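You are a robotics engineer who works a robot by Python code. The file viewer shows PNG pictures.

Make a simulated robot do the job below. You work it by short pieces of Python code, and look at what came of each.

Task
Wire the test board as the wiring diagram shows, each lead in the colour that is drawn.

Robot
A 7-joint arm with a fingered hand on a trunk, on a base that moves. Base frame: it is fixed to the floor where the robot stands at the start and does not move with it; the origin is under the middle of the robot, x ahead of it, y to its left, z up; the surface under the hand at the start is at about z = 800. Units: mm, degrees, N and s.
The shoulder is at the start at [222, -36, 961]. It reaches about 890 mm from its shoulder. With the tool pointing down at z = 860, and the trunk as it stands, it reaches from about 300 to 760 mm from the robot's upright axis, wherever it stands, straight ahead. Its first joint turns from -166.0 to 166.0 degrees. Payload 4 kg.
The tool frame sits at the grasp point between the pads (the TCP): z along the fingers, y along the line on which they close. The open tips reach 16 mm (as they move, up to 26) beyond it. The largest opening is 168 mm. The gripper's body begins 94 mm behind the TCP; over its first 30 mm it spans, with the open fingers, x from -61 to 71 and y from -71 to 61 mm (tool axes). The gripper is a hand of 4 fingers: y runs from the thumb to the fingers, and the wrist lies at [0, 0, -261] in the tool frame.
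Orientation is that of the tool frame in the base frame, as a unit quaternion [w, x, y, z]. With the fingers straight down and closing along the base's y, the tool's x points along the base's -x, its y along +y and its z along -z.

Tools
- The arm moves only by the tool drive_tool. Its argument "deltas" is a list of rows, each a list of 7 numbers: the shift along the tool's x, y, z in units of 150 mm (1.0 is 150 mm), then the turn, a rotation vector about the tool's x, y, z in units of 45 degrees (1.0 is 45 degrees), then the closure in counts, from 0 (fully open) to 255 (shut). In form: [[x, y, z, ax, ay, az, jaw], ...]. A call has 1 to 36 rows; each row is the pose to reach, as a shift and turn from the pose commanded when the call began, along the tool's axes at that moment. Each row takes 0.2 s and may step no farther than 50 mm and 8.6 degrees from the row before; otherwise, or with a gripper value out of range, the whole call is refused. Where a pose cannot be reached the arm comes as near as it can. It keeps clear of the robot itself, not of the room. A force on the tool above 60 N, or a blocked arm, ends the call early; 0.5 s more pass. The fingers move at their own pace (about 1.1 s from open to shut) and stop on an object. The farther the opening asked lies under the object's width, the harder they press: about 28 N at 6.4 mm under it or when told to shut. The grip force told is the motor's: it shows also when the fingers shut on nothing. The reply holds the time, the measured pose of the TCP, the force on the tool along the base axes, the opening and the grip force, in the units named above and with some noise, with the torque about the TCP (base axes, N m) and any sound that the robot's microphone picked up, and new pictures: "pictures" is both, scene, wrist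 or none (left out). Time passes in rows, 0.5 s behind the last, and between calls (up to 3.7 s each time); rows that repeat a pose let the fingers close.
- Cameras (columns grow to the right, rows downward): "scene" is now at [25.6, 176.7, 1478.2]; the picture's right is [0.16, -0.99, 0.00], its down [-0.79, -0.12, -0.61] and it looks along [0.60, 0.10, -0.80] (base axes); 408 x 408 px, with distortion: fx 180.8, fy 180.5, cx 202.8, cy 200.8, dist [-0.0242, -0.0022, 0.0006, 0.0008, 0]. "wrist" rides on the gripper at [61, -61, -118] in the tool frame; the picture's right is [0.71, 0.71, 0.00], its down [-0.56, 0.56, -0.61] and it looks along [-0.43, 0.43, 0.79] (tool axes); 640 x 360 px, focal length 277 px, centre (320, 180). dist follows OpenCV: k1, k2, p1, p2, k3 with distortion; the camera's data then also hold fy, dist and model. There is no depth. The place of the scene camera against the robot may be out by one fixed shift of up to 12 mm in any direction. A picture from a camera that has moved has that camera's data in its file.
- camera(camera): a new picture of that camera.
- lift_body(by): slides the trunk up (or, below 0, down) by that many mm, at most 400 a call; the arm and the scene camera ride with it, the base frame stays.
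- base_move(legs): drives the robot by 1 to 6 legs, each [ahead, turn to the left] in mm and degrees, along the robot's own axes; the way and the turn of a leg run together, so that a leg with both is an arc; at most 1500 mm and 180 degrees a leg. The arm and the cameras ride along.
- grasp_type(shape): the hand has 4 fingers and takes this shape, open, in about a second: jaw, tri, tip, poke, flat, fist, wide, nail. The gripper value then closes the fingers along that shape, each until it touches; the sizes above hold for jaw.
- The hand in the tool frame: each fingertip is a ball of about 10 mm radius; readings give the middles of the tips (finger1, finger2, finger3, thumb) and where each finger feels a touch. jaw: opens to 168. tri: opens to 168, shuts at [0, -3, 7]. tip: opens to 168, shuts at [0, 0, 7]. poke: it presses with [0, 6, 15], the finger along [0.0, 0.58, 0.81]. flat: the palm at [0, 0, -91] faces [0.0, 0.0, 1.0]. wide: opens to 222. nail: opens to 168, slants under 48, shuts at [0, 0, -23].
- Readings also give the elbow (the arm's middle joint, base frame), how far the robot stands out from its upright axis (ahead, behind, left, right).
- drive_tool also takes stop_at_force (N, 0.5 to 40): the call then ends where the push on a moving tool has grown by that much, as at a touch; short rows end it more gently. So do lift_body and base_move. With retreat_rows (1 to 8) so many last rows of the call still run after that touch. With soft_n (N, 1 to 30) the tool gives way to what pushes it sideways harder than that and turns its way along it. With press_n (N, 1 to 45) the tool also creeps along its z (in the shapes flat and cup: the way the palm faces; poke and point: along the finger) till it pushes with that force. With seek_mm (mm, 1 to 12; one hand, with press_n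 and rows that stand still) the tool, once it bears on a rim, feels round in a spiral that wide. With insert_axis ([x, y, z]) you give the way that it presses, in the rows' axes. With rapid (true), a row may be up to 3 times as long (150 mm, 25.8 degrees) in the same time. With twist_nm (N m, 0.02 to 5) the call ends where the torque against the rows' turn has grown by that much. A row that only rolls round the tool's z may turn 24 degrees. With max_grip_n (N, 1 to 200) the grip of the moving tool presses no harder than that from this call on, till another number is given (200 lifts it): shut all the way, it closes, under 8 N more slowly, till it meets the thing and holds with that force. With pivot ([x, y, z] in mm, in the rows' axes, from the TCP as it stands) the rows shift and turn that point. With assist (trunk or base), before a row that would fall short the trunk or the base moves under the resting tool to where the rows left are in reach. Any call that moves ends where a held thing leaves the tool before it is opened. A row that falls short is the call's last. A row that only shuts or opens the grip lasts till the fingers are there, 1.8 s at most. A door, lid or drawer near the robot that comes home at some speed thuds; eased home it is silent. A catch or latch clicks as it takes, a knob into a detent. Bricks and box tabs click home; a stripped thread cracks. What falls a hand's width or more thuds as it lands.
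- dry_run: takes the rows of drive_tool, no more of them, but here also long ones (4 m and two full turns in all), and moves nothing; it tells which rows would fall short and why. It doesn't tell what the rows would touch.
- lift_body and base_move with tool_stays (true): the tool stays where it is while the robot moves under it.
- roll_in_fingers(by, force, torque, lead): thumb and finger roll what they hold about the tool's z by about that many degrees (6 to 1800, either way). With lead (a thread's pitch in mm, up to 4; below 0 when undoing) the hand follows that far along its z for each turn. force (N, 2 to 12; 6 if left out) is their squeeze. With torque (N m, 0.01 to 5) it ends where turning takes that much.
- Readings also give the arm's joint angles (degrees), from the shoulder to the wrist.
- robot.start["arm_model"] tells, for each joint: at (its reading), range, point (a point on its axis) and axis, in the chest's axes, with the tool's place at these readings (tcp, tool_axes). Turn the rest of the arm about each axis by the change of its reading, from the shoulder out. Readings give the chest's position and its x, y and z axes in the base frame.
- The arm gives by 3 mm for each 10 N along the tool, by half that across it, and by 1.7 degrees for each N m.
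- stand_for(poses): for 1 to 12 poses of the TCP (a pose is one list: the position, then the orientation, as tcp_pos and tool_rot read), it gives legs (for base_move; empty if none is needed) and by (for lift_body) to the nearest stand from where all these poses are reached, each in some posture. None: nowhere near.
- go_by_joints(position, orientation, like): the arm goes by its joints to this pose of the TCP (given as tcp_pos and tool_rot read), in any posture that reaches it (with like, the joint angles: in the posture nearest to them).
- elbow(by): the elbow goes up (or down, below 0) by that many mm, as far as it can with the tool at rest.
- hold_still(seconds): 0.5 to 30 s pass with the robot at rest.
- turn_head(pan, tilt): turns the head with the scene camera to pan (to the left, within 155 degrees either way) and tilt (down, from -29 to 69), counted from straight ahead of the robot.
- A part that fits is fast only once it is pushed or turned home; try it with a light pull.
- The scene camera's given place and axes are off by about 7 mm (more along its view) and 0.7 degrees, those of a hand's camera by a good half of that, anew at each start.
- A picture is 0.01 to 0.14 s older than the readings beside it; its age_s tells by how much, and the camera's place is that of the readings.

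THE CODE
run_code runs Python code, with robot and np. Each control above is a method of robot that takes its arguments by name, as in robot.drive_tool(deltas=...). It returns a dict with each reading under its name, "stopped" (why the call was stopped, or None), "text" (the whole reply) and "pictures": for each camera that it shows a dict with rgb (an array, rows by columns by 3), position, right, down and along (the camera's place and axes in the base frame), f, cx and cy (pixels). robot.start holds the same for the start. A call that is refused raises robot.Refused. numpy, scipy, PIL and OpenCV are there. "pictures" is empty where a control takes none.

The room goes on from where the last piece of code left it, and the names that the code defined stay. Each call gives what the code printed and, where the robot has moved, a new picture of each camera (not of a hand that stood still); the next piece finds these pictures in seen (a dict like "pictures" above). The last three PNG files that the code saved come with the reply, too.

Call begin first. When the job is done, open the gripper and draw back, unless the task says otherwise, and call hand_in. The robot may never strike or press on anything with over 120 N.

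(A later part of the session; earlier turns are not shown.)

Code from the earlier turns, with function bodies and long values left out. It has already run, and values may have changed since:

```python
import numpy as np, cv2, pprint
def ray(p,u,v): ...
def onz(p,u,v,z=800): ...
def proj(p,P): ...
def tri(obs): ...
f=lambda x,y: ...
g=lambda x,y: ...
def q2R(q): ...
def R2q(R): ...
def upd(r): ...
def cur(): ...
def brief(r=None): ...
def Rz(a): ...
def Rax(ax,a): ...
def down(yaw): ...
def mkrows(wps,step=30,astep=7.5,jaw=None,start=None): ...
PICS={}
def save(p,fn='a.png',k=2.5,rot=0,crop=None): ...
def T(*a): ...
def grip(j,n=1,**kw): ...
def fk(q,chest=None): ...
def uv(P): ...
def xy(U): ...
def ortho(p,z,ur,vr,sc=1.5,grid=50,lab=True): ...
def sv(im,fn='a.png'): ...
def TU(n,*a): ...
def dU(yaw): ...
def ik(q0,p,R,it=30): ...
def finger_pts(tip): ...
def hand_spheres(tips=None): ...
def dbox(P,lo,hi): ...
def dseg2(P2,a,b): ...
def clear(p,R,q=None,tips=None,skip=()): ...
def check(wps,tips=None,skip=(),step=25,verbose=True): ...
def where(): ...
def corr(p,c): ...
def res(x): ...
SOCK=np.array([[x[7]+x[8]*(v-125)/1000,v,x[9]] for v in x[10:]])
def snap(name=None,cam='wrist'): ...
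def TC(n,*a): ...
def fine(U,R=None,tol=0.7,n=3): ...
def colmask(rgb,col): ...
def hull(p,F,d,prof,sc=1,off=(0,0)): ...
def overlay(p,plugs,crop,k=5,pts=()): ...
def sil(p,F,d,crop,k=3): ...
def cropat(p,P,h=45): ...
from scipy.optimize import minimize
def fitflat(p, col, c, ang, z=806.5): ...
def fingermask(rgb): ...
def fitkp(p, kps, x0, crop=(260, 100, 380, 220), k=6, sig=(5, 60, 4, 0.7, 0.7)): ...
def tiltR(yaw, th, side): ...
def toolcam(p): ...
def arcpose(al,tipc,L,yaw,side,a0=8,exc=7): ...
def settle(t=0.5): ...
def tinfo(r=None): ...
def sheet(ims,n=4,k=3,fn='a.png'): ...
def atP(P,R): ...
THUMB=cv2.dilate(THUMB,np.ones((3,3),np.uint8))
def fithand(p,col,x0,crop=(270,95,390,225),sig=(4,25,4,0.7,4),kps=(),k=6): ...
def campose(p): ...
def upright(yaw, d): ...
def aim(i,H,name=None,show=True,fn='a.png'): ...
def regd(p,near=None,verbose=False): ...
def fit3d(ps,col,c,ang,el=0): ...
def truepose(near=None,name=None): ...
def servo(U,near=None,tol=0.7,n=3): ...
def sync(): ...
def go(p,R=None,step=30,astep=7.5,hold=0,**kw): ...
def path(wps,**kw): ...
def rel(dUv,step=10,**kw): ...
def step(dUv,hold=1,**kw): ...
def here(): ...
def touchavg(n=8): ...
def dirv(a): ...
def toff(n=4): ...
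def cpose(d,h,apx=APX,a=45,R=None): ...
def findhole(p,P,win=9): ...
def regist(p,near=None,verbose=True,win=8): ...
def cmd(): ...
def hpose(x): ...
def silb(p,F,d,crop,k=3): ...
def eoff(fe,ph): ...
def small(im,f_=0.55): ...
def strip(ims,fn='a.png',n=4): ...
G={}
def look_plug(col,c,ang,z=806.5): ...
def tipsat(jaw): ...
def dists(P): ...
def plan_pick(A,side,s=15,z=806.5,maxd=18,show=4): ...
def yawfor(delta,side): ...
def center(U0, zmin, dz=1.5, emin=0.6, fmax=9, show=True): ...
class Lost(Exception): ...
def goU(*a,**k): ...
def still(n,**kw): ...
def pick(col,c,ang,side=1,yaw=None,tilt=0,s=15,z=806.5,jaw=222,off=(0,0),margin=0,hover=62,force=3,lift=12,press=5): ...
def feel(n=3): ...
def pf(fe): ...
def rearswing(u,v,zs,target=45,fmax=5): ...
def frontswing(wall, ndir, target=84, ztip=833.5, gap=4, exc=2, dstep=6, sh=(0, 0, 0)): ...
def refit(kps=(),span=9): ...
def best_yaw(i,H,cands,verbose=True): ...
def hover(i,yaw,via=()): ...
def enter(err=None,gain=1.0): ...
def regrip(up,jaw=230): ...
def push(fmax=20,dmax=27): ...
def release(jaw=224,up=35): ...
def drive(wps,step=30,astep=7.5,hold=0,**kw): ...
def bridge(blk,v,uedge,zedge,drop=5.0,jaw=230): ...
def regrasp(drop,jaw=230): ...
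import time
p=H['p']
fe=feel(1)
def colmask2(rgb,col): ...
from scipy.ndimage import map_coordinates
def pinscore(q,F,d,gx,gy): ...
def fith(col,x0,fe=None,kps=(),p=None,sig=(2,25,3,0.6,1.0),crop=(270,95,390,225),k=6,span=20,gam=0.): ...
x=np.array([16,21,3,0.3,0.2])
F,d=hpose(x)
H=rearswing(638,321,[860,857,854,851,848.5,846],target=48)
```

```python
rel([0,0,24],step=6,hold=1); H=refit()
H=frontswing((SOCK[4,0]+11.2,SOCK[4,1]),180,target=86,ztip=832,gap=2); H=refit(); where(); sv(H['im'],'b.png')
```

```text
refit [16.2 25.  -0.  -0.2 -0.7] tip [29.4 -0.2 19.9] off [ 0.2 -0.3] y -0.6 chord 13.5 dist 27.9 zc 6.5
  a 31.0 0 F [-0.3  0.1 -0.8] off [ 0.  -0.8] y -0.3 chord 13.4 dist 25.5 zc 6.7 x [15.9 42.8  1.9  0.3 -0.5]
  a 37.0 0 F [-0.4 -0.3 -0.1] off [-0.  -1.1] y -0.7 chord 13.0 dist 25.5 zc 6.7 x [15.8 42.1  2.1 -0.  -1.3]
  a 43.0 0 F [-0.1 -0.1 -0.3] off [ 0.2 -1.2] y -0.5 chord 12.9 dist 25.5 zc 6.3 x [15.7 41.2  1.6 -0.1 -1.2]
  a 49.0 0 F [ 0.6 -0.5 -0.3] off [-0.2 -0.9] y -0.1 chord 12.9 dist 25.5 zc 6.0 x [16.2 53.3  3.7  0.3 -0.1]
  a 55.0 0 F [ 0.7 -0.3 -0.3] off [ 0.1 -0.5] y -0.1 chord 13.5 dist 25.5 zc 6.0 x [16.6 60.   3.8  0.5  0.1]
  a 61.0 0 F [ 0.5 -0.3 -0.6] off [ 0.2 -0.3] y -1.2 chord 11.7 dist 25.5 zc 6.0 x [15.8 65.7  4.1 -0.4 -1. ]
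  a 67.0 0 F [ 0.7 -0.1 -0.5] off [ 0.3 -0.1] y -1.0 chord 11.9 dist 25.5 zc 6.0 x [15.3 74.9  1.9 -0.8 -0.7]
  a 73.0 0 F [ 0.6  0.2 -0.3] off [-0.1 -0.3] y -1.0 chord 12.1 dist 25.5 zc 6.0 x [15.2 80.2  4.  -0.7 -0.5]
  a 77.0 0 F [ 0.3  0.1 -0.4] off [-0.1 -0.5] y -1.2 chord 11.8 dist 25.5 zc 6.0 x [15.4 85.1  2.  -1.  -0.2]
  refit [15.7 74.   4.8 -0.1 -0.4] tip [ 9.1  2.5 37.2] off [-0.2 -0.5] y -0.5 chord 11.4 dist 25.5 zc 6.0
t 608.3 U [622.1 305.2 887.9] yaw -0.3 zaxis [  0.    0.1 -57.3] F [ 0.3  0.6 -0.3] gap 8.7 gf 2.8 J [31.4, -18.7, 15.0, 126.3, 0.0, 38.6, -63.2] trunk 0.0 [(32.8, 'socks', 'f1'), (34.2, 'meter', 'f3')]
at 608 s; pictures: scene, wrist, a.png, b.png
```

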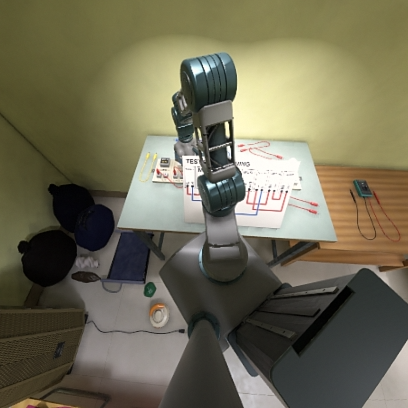

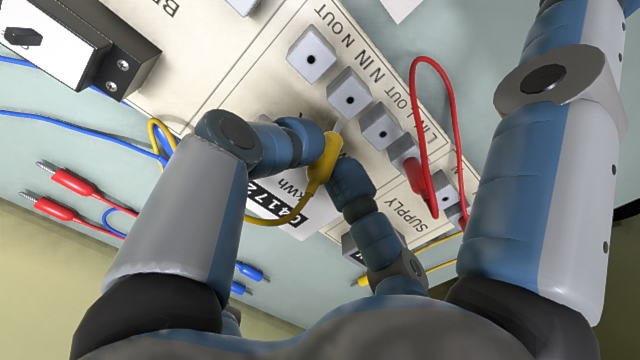

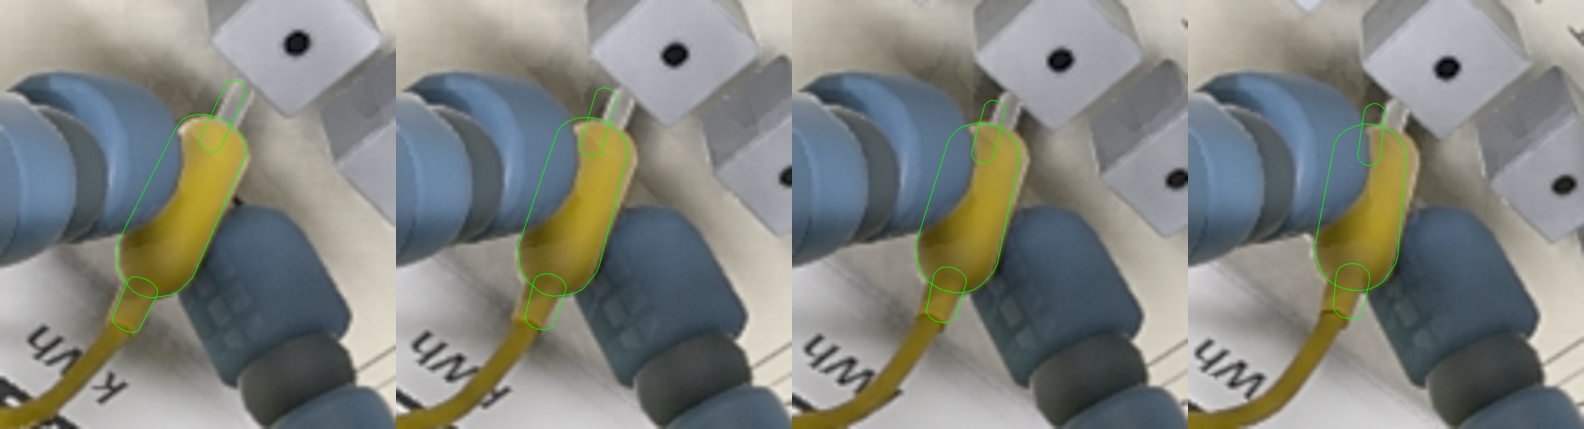

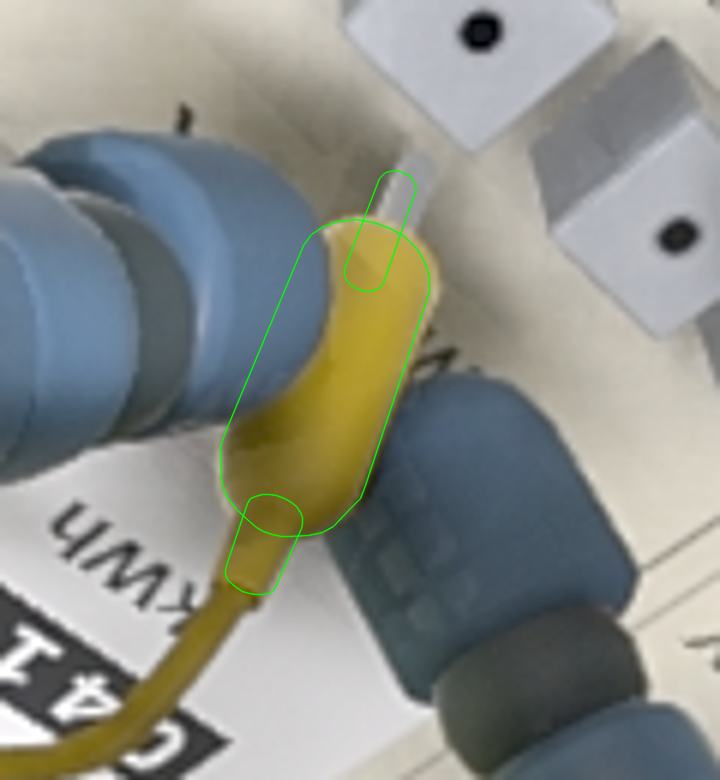

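```python
p=H['p']; PICS['y63']=p; f_=p['rgb'].astype(float)[95:225,270:390]
M=colmask2(p['rgb'],'y')[95:225,270:390]; D=np.clip((f_[...,0]-f_[...,2])*2,0,255)
up=lambda a: cv2.resize(np.dstack([a]*3).astype(np.uint8) if a.ndim==2 else a.astype(np.uint8),None,fx=4,fy=4,interpolation=cv2.INTER_CUBIC)
q=toolcam(p); fe=feel(2); print(fe)
sh=proj(q,[0,fe['thumb'][1],7.])[0]-proj(q,[0,-12.5,7.])[0]; print(sh)
TM=cv2.warpAffine(THUMB,np.float32([[1,0,round(sh[0])],[0,1,round(sh[1])]]),(640,360))[95:225,270:390]
sv(np.hstack([up(f_),up(np.maximum(M*255,TM*110)),up(D)]),'a.png')
print(np.round(f_[48,52:78,0]-f_[48,52:78,2])); print(np.round(f_[48,52:78,0])); print(np.round(f_[80,32:62,0]-f_[80,32:62,2]))
h=fith('y',[16,63,0,0,0],fe,kps=[(-16,423,150),(40,238,598)],p=p,span=6); print(h['x']); sv(h['im'],'b.png')
```

```text
{'off': array([ 0.1, -0.5]), 'y': -1.0, 'chord': 12.0, 'thumb': array([ -0.3, -12.5,   6.1]), 'dz': 0.09999999999999964, 'dist': 25.5, 'zc': 6.05}
[0. 0.]
[-43. -35.  -6.  40.  81. 102. 109. 112. 117. 121. 125. 128. 128. 130. 129. 126. 120. 110.  98.  80.  58.  39.  26.  20.  19.  19.]
[ 61.  61.  64.  96. 132. 137. 139. 143. 148. 155. 157. 160. 161. 164. 166. 163. 157. 152. 149. 155. 168. 119.  91.  89.  82.  86.]
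[ 6.  5.  8. 15. 27. 39. 50. 55. 58. 58. 59. 61. 64. 66. 69. 69. 70. 71. 72. 74. 77. 81. 83. 84. 84. 82. 77. 65. 43. 17.]
[15.7 66.3  2.1 -0.2 -0.6]
at 609 s; pictures: scene, wrist, a.png, b.png
```

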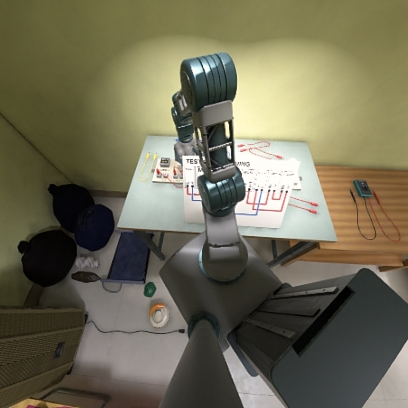

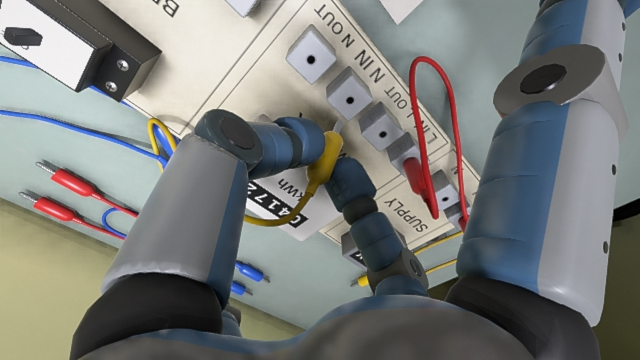

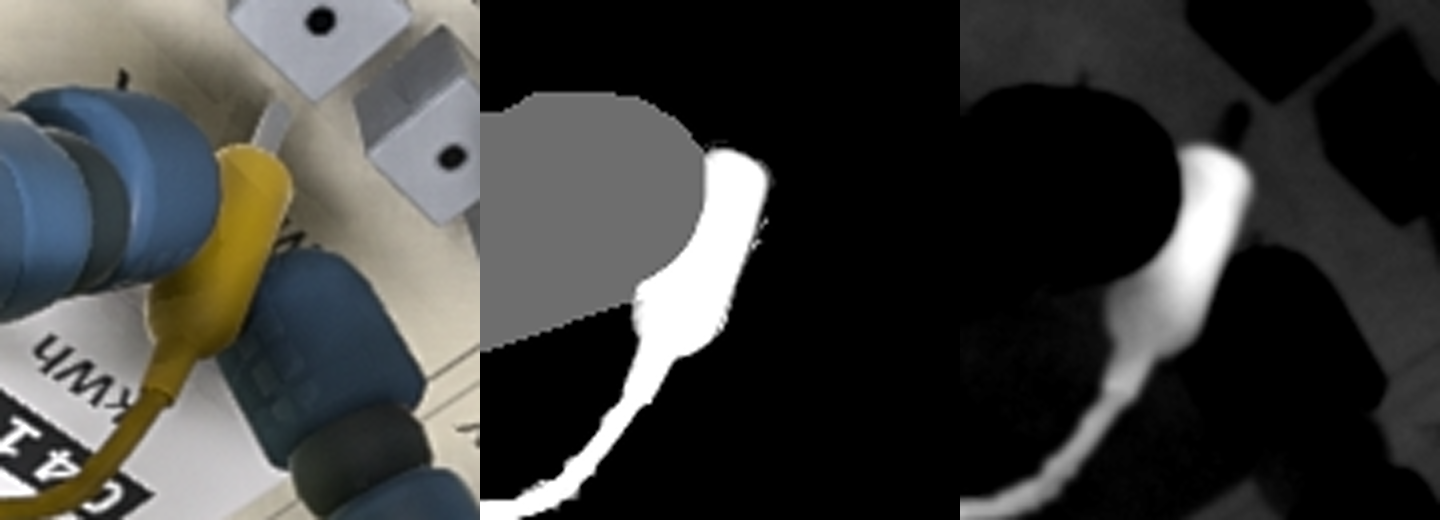

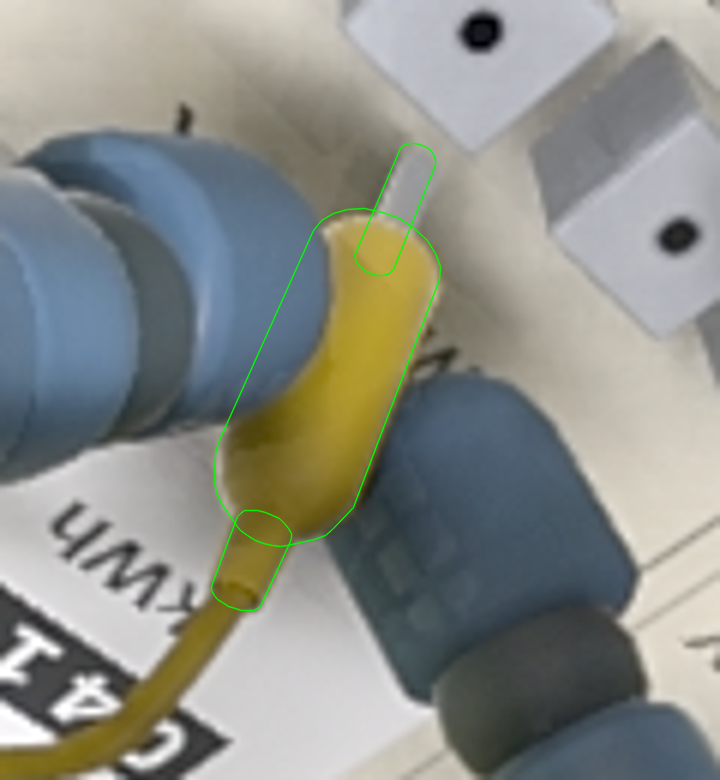

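```python
def colmask2(rgb,col):
    f_=rgb.astype(float); R_,G_,B_=f_[...,0],f_[...,1],f_[...,2]
    if col=='r': return np.clip(((R_-G_)/(R_+10)-0.06)/0.22,0,1)
    if col=='y': return np.clip(((R_-B_)/(R_+10)-0.24)/0.2,0,1)*(G_>0.45*R_)*np.clip((R_-B_-20)/15,0,1)
    if col=='b': return np.clip(((B_-np.maximum(R_,G_))/(B_+10)-0.30)/0.14,0,1)
def silp(p,F,d,crop,parts,k=3):
    W,H_=crop[2]-crop[0],crop[3]-crop[1]; m=np.zeros((H_*k,W*k),np.uint8)
    for pr in parts: cv2.fillConvexPoly(m,np.round((hull(p,F,d,pr,k,crop[:2])-.5)*16).astype(np.int32),255,cv2.LINE_8,4)
    return cv2.resize(m,(W,H_),interpolation=cv2.INTER_AREA)/255.
BODY=[[(0,5.6),(0.9,6.4),(27,6.4),(30,5.4),(32.5,3.0)],[(32.5,2.5),(40,2.1)]]
def pinscore(q,F,d,Gs):
    a=proj(q,np.array([F+3*d,F+14*d,F+16*d])); t=a[1]-a[0]; L=np.linalg.norm(t)
    if L<3: return 0.
    t/=L; n=np.array([-t[1],t[0]]); w=1.9*q['f']/((F+10*d-q['position'])@q['along'])
    f_=np.linspace(0.25,1,8)[:,None]; c=a[0]+(a[1]-a[0])*f_; an=np.radians([-55,-28,0,28,55])[:,None]; nn=np.cos(an)*t+np.sin(an)*n
    P=np.vstack([c+w*n,c-w*n,a[1]+w*nn]); N=np.vstack([np.tile(n,(8,1)),np.tile(-n,(8,1)),nn]); co=(P[:,::-1]-0.5).T
    gl,gc=[map_coordinates(gx,co,order=1)*N[:,0]+map_coordinates(gy,co,order=1)*N[:,1] for gy,gx in Gs]
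    return float((0.6*np.tanh(np.abs(gl)/9)+0.8*np.tanh(gc/4))@np.r_[np.ones(16),2.2*np.ones(5)])
def fith(col,x0,fe=None,kps=(),p=None,sig=(2,25,3,0.6,1.0),crop=(270,95,390,225),k=6,span=20,gam=0.):
    p=snap('last') if p is None else p
    q=toolcam(p); sl=np.s_[crop[1]:crop[3],crop[0]:crop[2]]; x0=np.array(x0,float); TM=THUMB
    if gam is not None: x0[2]=gam
    if fe is not None:
        x0[3]=fe['y']; sh=proj(q,[0,fe['thumb'][1],7.])[0]-proj(q,[0,-12.5,7.])[0]
        TM=cv2.warpAffine(THUMB,np.float32([[1,0,round(sh[0])],[0,1,round(sh[1])]]),(640,360))
    M=colmask2(p['rgb'],col); TM=cv2.dilate(TM.astype(np.float32),np.ones((3,3)))
    if col!='b': TM=TM*(1-M)
    Wt=((2*M-1)*(1-TM))[sl]
    f3=cv2.GaussianBlur(p['rgb'].astype(np.float32),(0,0),0.7); Gs=[np.gradient(f3.mean(2)),np.gradient(np.clip(f3[...,0]-f3[...,2],-2,28))]
    sc=np.array([1,3,2,0.7,1])
    def cost(y):
        x=y*sc; F,d=hpose(x); xp=x0.copy()
        if fe is not None: xp[4]=eoff(fe,x[1])
        c=-(silp(q,F,d,crop,BODY)*Wt).sum()+5*(((x-xp)/sig)**2).sum()-2.5*pinscore(q,F,d,Gs)
        for s_,a,b in kps: c+=10*((proj(q,F-s_*d)[0]-(np.array([a,b])/k+crop[:2]))**2).sum()
        return c
    st=sorted((np.array([x0[0]+a,x0[1]+b,x0[2],x0[3],x0[4] if fe is None else eoff(fe,x0[1]+b)])/sc for a in (-2,0,2) for b in np.linspace(-span,span,9)),key=cost)[:3]
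    rs=[minimize(cost,y0,method='Nelder-Mead',options=dict(initial_simplex=np.vstack([y0,y0+1.2*np.eye(5)]),xatol=0.05,fatol=0.1)) for y0 in st]
    y0=min(rs,key=lambda r:r.fun).x; y0=minimize(cost,y0,method='Nelder-Mead',options=dict(initial_simplex=np.vstack([y0,y0+0.8*np.eye(5)]),xatol=0.05,fatol=0.1)).x
    x=y0*sc; F,d=hpose(x)
    return dict(x=x,F=F,d=d,tip=F+16*d,im=overlay(q,[(F,d)],crop,k=k),p=p)
ims=[]
for ph in (55,75,85):
    t0=time.time(); h=fith('y',[15.5,ph,0,0,0],fe,p=PICS['y63'],span=9,sig=(1.5,12,2.5,0.6,1.5)); print(h['x'],h['tip'],round(time.time()-t0,1)); ims.append(h['im'])
strip(ims); G['H']=H=h
```

```text
[14.9 66.5  2.9 -0.6 -1.7] [13.9  0.9 34.5] 1.2
[15.4 67.4  3.5 -0.3 -1.3] [13.3  1.6 35.3] 1.0
[15.4 66.3  2.9 -0.2 -1.1] [13.6  1.4 35.2] 1.0
at 609 s; pictures: a.png
```

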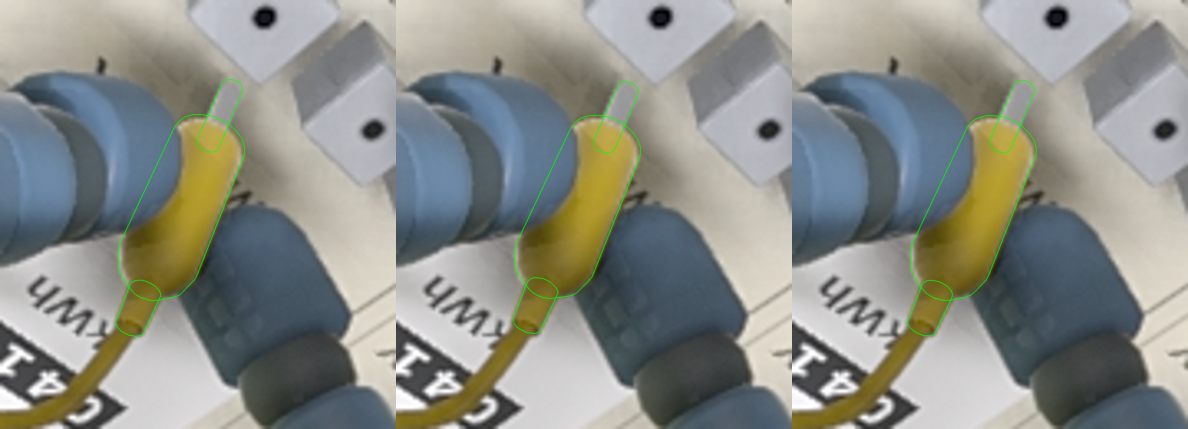

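```python
def frontswing(wall,ndir,target=84,ztip=833.5,gap=4,exc=2,dstep=6,sh=(0,0,0),firm=10,xmax=8):
    col,H,sd=G['col'],G['H'],G['side']; x=H['x'].copy(); R=dU(yawfor(ndir,sd)); n=dirv(ndir); ims=[]
    al=90-sd*(90-x[1]); L=x[0]+14; tipc=H['F']+14*H['d']
    T=np.array([wall[0],wall[1],ztip])-2*n+sh; U=T-uv(R@tipc)
    goU(U-gap*n+[0,0,20],R,margin=2,step=15); goU(U-gap*n,R,margin=0,step=8)
    a=al; a0=al; piv=lambda a: -L*np.cos(np.radians(a))*n+[0,0,L*np.sin(np.radians(a))]
    extra=0; log=[]
    for i in range(22):
        if a<target: a=min(a+(dstep if al<target-10 else 4),target)
        else: extra+=1.3
        r=path([(U+piv(a)-piv(a0)+[0,0,exc*min(1,(a-a0)/15)]+extra*n,R)],step=2,hold=2); fe=feel(2)
        if fe is None or r['stopped']: print(log); strip(ims[-3:]+[snap()['rgb'][95:225,270:390]]); raise Lost('lost')
        F=uv(r['mean force']); x[1]+=3*sd; H=fith(col,x,fe,span=9,sig=(1.5,12,2.5,0.6,1.5)); x=H['x'].copy(); al=90-sd*(90-x[1]); ims.append(H['im']); G['H']=H
        log.append(f"a{a:.0f}+{extra:.0f}:{al:.0f} s{x[0]:.0f} e{x[4]:.0f} F{np.linalg.norm(F):.1f}")
        if al>=target-1 or np.linalg.norm(F)>4 or extra>xmax: break
    print('  swing',' | '.join(log))
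    if firm: grip(255,n=6,max_grip_n=firm)
    rel(-3*n); rel([0,0,18],step=6,hold=1); H=refit(); strip(ims[-3:]+[H['im']]); return H
H=frontswing((SOCK[4,0]+11.2,SOCK[4,1]),180,target=86,ztip=832.5,gap=3); where()
best_yaw(7,H,[-90,-60,-45,-30,0,30,45,60,90]);
```

```text
swing a72+0:70 s15 e-1 F0.5 | a78+0:75 s15 e-1 F0.5 | a84+0:80 s15 e-1 F0.3 | a86+0:82 s15 e-0 F0.7 | a86+1:91 s14 e0 F0.6
  refit [13.9 87.7  0.9 -1.  -0.3] tip [ 1.5 -0.6 36.8] off [-0.1 -1.7] y -1.0 chord 11.9 dist 23.5 zc 6.2
t 621.6 U [614.9 304.1 887.7] yaw -0.2 zaxis [ -0.2  -0.2 -57.3] F [-0.1 -0.4  0.8] gap 9.1 gf 10.0 J [33.1, -21.6, 14.5, 126.9, 0.1, 38.9, -62.2] trunk 0.0 [(24.2, 'meter', 'f2'), (30.8, 'socks', 'f1')]
   (-90, (15.3, 'card', 'cam'), -3, np.float64(0.0))
   (-60, (-6.9, 'card', 'cam'), -25, np.float64(0.0))
   (-45, (-10.8, 'card', 'cam'), -36, np.float64(0.5))
   (-30, (-9.9, 'card', 'cam'), -48, np.float64(0.1))
   (0, (-10.0, 'brktop', 'f2'), -75, np.float64(0.1))
   (30, (23.9, 'breaker', 'f2'), -100, np.float64(0.0))
   (45, (10.0, 'meter', 'f2'), -112, np.float64(0.0))
   (60, (4.0, 'meter', 'f2'), -125, np.float64(0.2))
   (90, (19.1, 'brktop', 'f3'), -152, np.float64(0.0))
at 622 s; pictures: scene, wrist, a.png
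```

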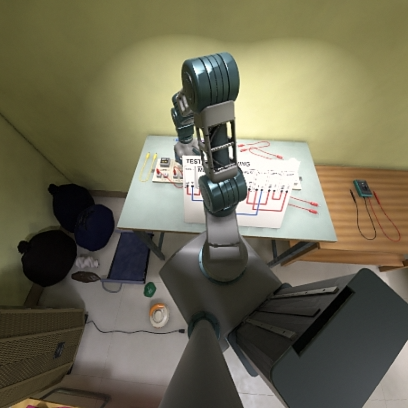

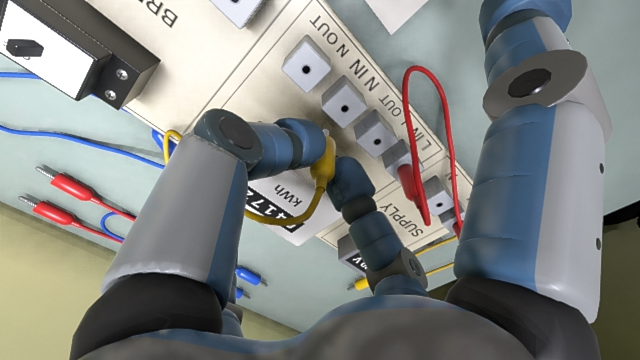

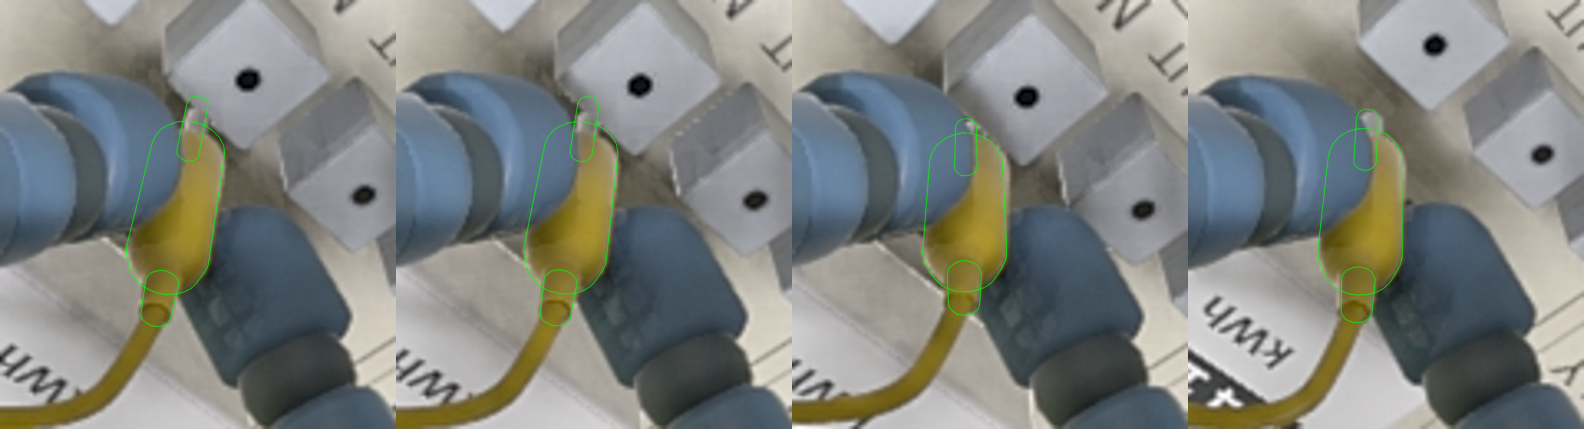

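```python
err=hover(7,30,via=[([615,290,915],0),([612,250,920],30),([603,190,920],30)]); where()
```

```text
Traceback (most recent call last):
  File "code101", line 1, in <module>
    err=hover(7,30,via=[([615,290,915],0),([612,250,920],30),([603,190,920],30)]); where()
  File "code74", line 18, in hover
    for U,y in via: goU(U,y,step=20)
                    ~~~^^^^^^^^^^^^^
  File "code65", line 4, in goU
    r=_goU0(*a,**k)
  File "code15", line 63, in goU
    if d<margin or e>3: raise RuntimeError(f'unsafe {w[:3]} ik {e}')
                        ^^^^^^^^^^^^^^^^^^^^^^^^^^^^^^^^^^^^^^^^^^^^
RuntimeError: unsafe [(5.9, 'gusL', 'f0'), (32.8, 'card', 'cam'), (53.0, 'meter', 'f2')] ik 0.01307554966242706
at 624 s; pictures: scene, wrist
```

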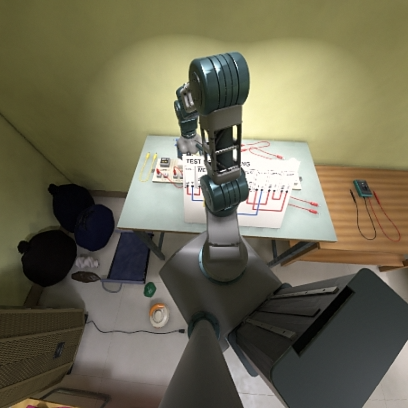

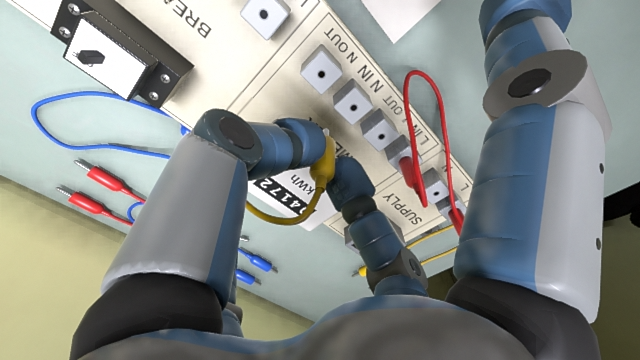

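```python
err=hover(7,30,via=[([640,270,925],15),([640,200,925],30),([603,190,915],30)]); where()
```

```text
refit [14.2 88.8  1.5 -1.1  0.1] tip [ 0.5 -0.4 37.1] off [-0.3 -1.1] y -1.0 chord 12.1 dist 23.5 zc 6.2
  refit [14.5 88.8  1.  -1.1  0.2] tip [ 0.5 -0.5 37.3] off [ 0.  -1.2] y -0.9 chord 11.7 dist 23.5 zc 6.2
  holes [(7, [0.7, -0.1]), (8, [0.8, -0.1])]
  tip - hole [ 1.3 -0.9 11.1] plug dir [  0.2  -0.2 -57.3]
  holes [(7, [0.8, 0.3]), (8, [0.7, 0.3])]
  tip - hole [-0.3  0.8  5.7] plug dir [  0.1  -0.2 -57.3]
t 633.2 U [595.7 189.2 883.4] yaw 30.2 zaxis [  1.7  -0.5 -57.3] F [ 0.2 -0.   0. ] gap 9.4 gf 9.6 J [49.0, -27.5, 6.9, 139.3, 1.2, 32.3, -103.4] trunk 0.0 [(25.9, 'socks', 'f1'), (31.7, 'brktop', 'f2')]
at 633 s; pictures: scene, wrist, a.png, b.png
```

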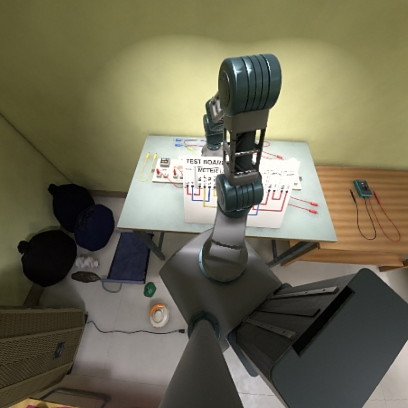

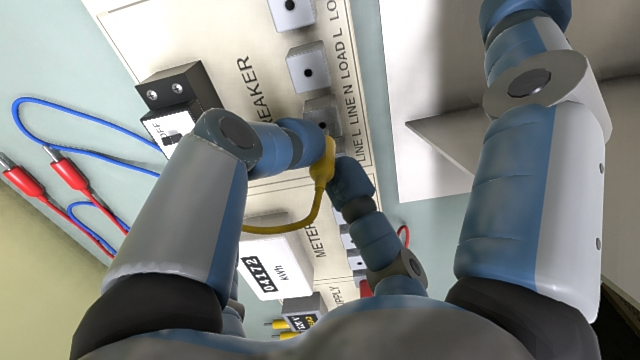

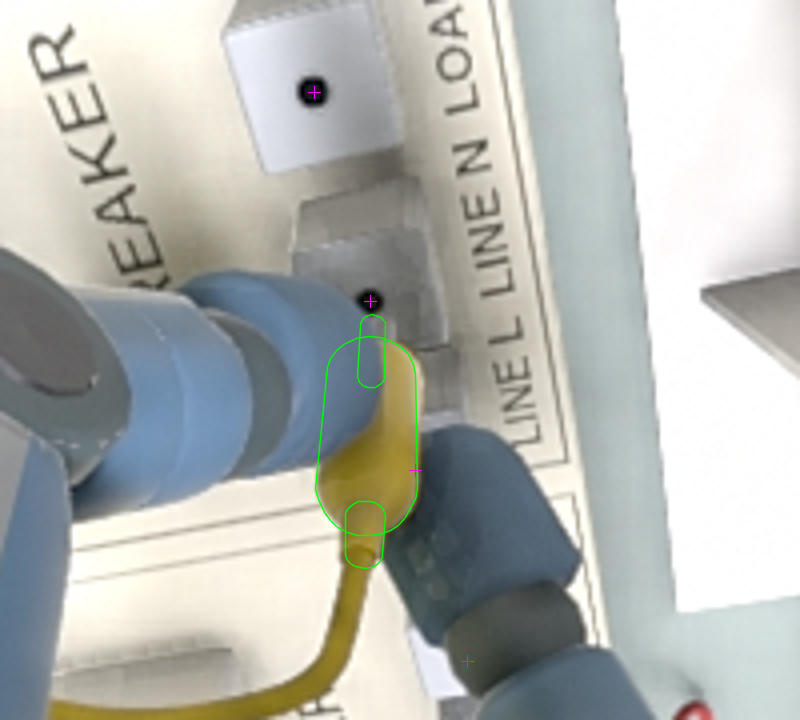

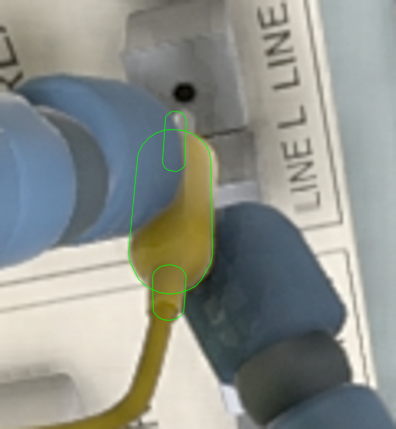

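```python
H=refit(); G['err']=aim(7,H,fn='b.png'); d=enter(gain=0.85)
```

```text
refit [14.4 87.8  0.4 -1.2  0. ] tip [ 1.1 -1.  37.3] off [ 0.2 -1.8] y -1.1 chord 12.3 dist 23.5 zc 6.2
  holes [(7, [0.7, 0.2]), (8, [0.6, 0.2])]
  tip - hole [-0.6 -0.1  5.6] plug dir [ -0.4  -1.3 -57.3]
STOPPED stopped in row 19: the force on the tool changed by as much as was ask
  depth 8.4 F [ 0.9 -0.4  0.5] off [ 0.3 -1.7] y -1.3 chord 12.6 dist 23.5 zc 6.2
  holes [(4, [0.9, 0.3]), (8, [0.9, -0.6])]
  tip - hole [-0.3  0.6 -7.8] plug dir [ -0.4  -1.4 -57.3]
at 639 s; pictures: scene, wrist, b.png, a.png
```

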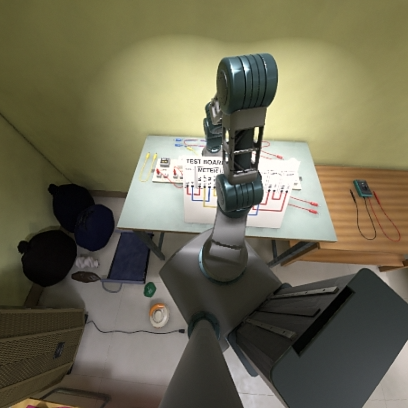

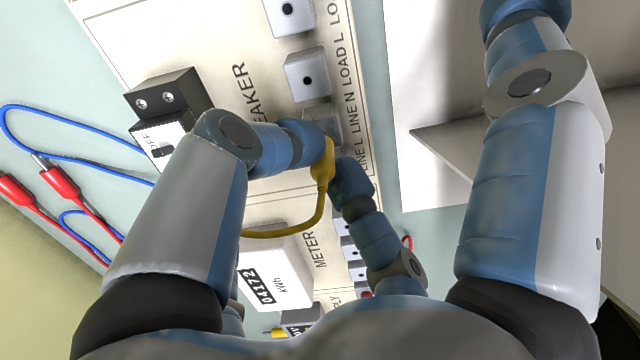

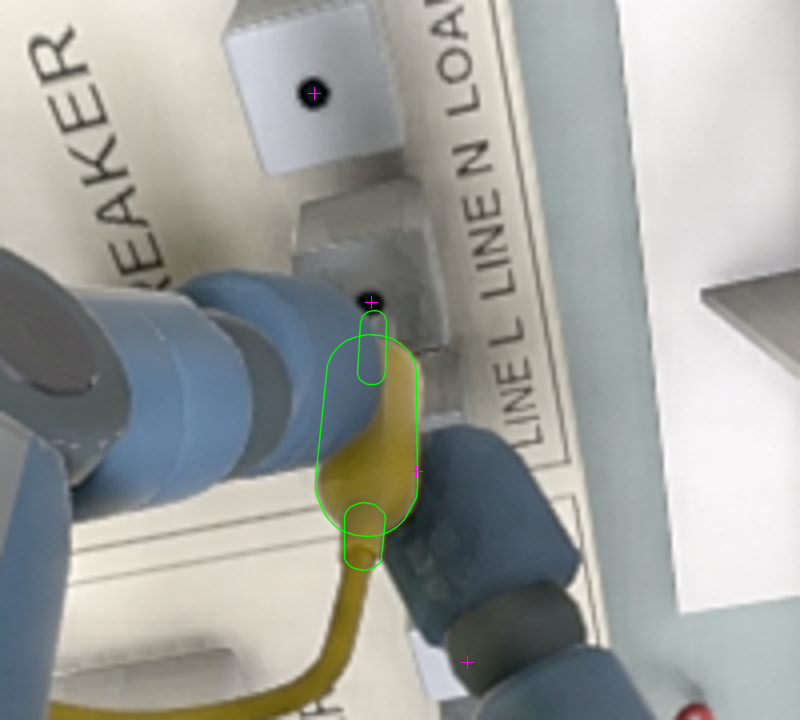

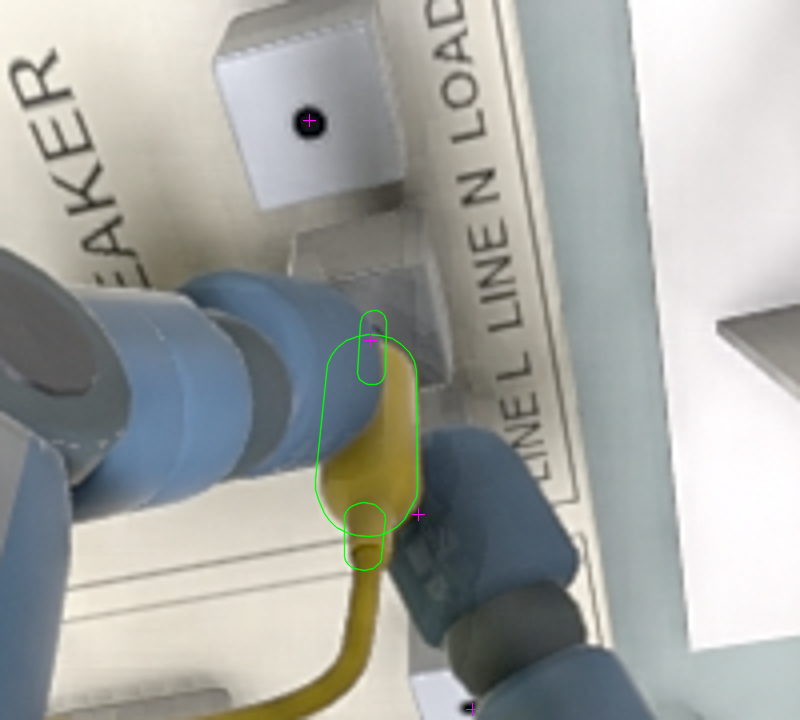

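```python
log=push(); H=refit(); aim(7,H)
```

```text
push (cmd depth, depth, Fz, Fside) [(9.7, 7.6, 2.4, 0.9), (11.7, 9.3, 2.2, 0.7), (13.7, 11.4, 3.9, 0.8), (15.7, 11.9, 6.6, 1.8), (17.7, 13.6, 8.7, 2.1), (19.7, 15.5, 12.0, 1.7), (21.7, 18.1, 7.8, 1.1), (23.7, 18.8, 9.8, 0.9), (25.7, 19.2, 13.9, 1.1), (27.7, 20.0, 18.6, 1.4)]
  touch [None, [0.1, 5.9, 5.5], None, [-0.1, -6.7, 5.6]]
  refit [14.  87.1 -1.5 -0.4  0.5] tip [ 1.1 -1.2 36.9] off [ 0.1 -1.7] y -0.6 chord 12.3 dist 23.8 zc 5.3
  holes [(4, [0.6, -0.5]), (8, [0.6, -0.3])]
  tip - hole [  0.5  -0.8 -18.5] plug dir [  0.1  -3.4 -57.2]
at 648 s; pictures: scene, wrist, a.png
```

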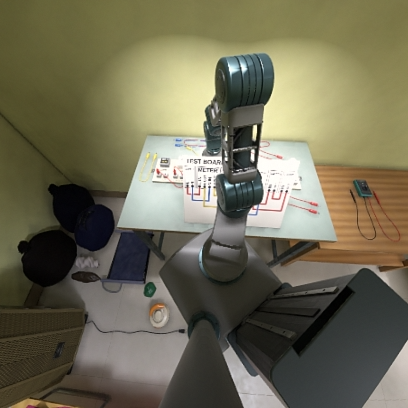

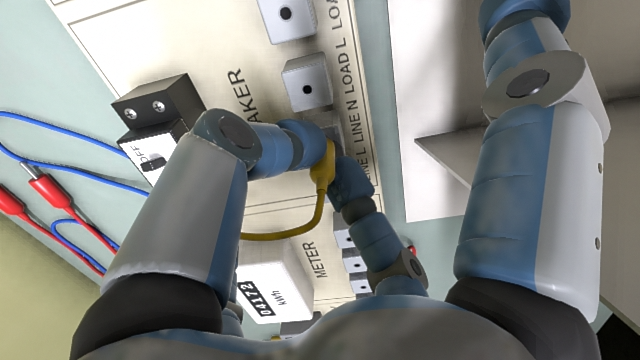

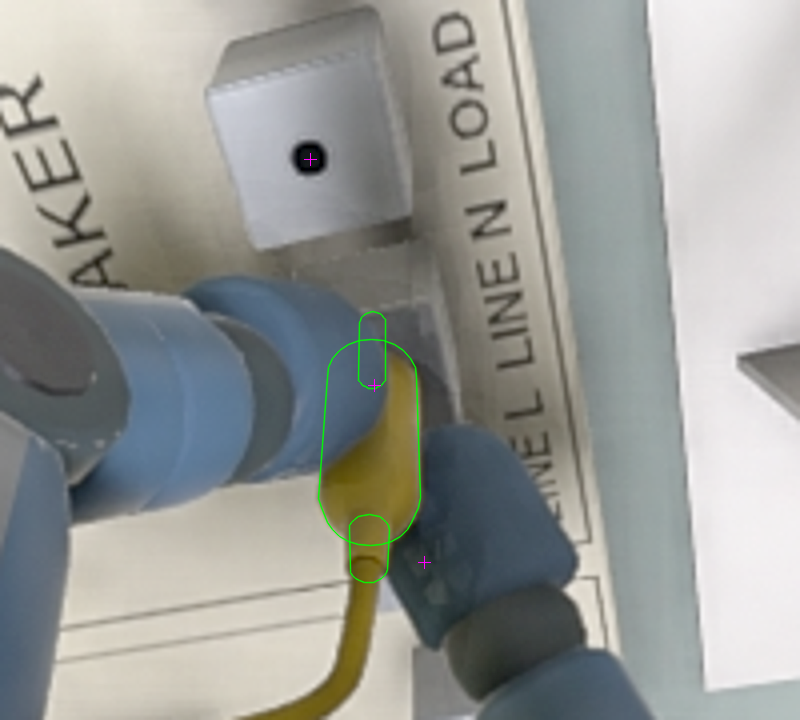

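```python
release(); sync()
grip(165,max_grip_n=200)
goU([640,200,960],30); goU([730,300,985],0,hold=1)
p=snap('ov'); sv(ortho(regd(p),806,(680,915),(130,520),sc=3,grid=50),'a.png'); where()
```

```text
t 651.8 U [595.9 189.4 891.7] yaw 30.2 zaxis [  1.6  -0.4 -57.3] F [-0.1  0.   0.5] gap 37.6 gf 0.0 J [49.0, -27.3, 5.3, 138.8, 1.3, 34.5, -103.6] trunk 0.0 [(13.8, 'plugs', 'f3'), (34.8, 'socks', 'f1')]
t 655.2 U [730.3 299.8 984.6] yaw -0.2 zaxis [  0.3  -0.4 -57.3] F [0.5 1.  0.2] gap 60.4 gf 0.1 J [33.6, -14.6, 23.0, 92.0, 1.0, 65.0, -70.5] trunk 0.0 [(51.9, 'card', 'shoulder'), (53.4, 'wall', 'f2')]
at 655 s; pictures: scene, wrist, b.png, a.png
```

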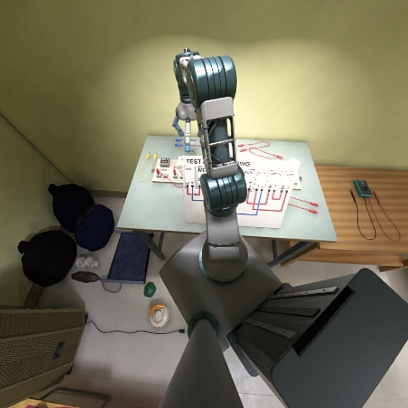

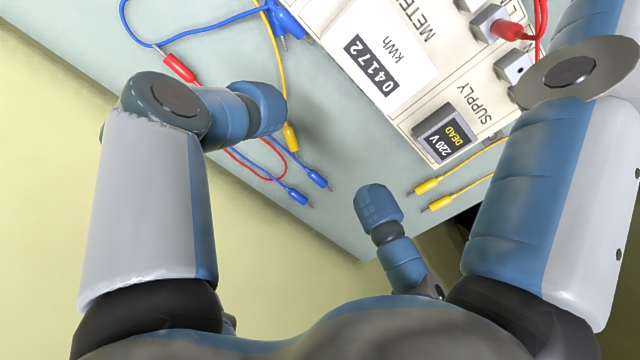

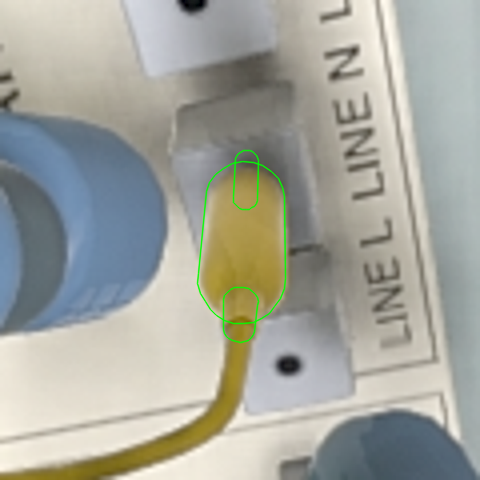

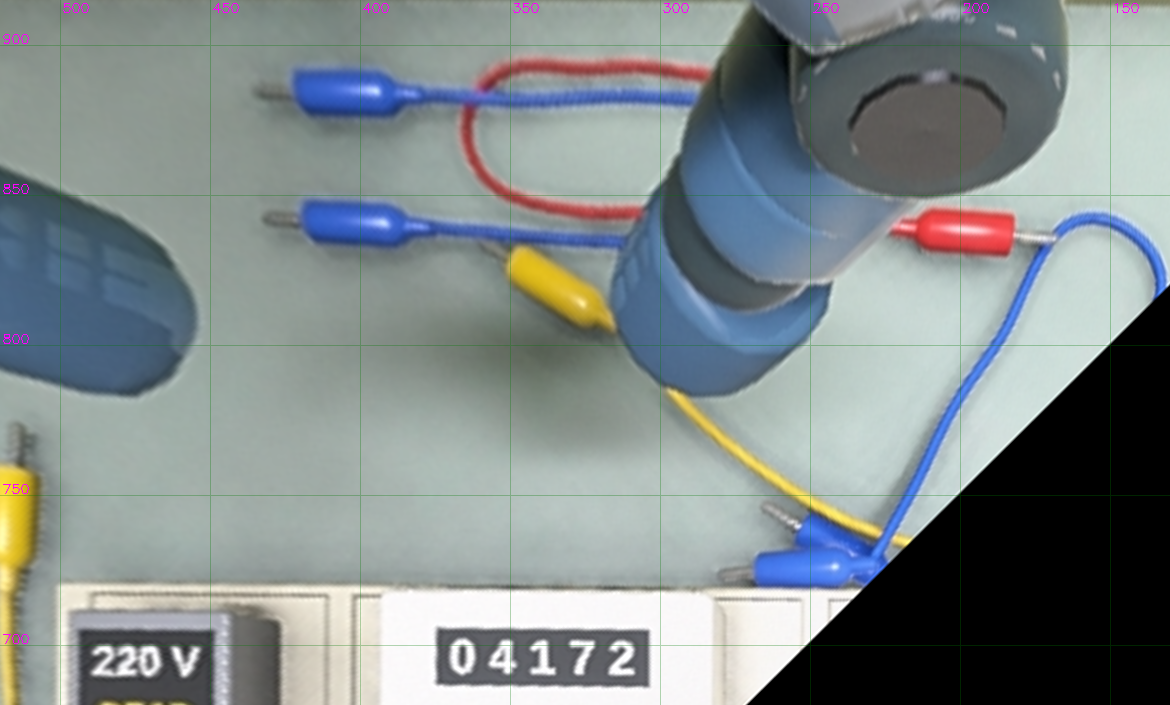

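```python
goU([745,240,930],0,hold=1); p=snap('t1'); save(p,'a.png',k=2.2)
goU([720,225,925],45,hold=1); p=snap('t2'); save(p,'b.png',k=2.2); where()
```

```text
t 658.2 U [720.5 225.6 925. ] yaw 45.3 zaxis [ -0.    0.1 -57.3] F [ 0.8  0.2 -0.5] gap 60.4 gf 0.1 J [45.9, -21.6, 24.1, 103.1, -0.1, 52.8, -120.4] trunk 0.0 [(51.8, 'card', 'shoulder'), (61.2, 'meter', 'f1')]
at 658 s; pictures: scene, wrist, a.png, b.png
```

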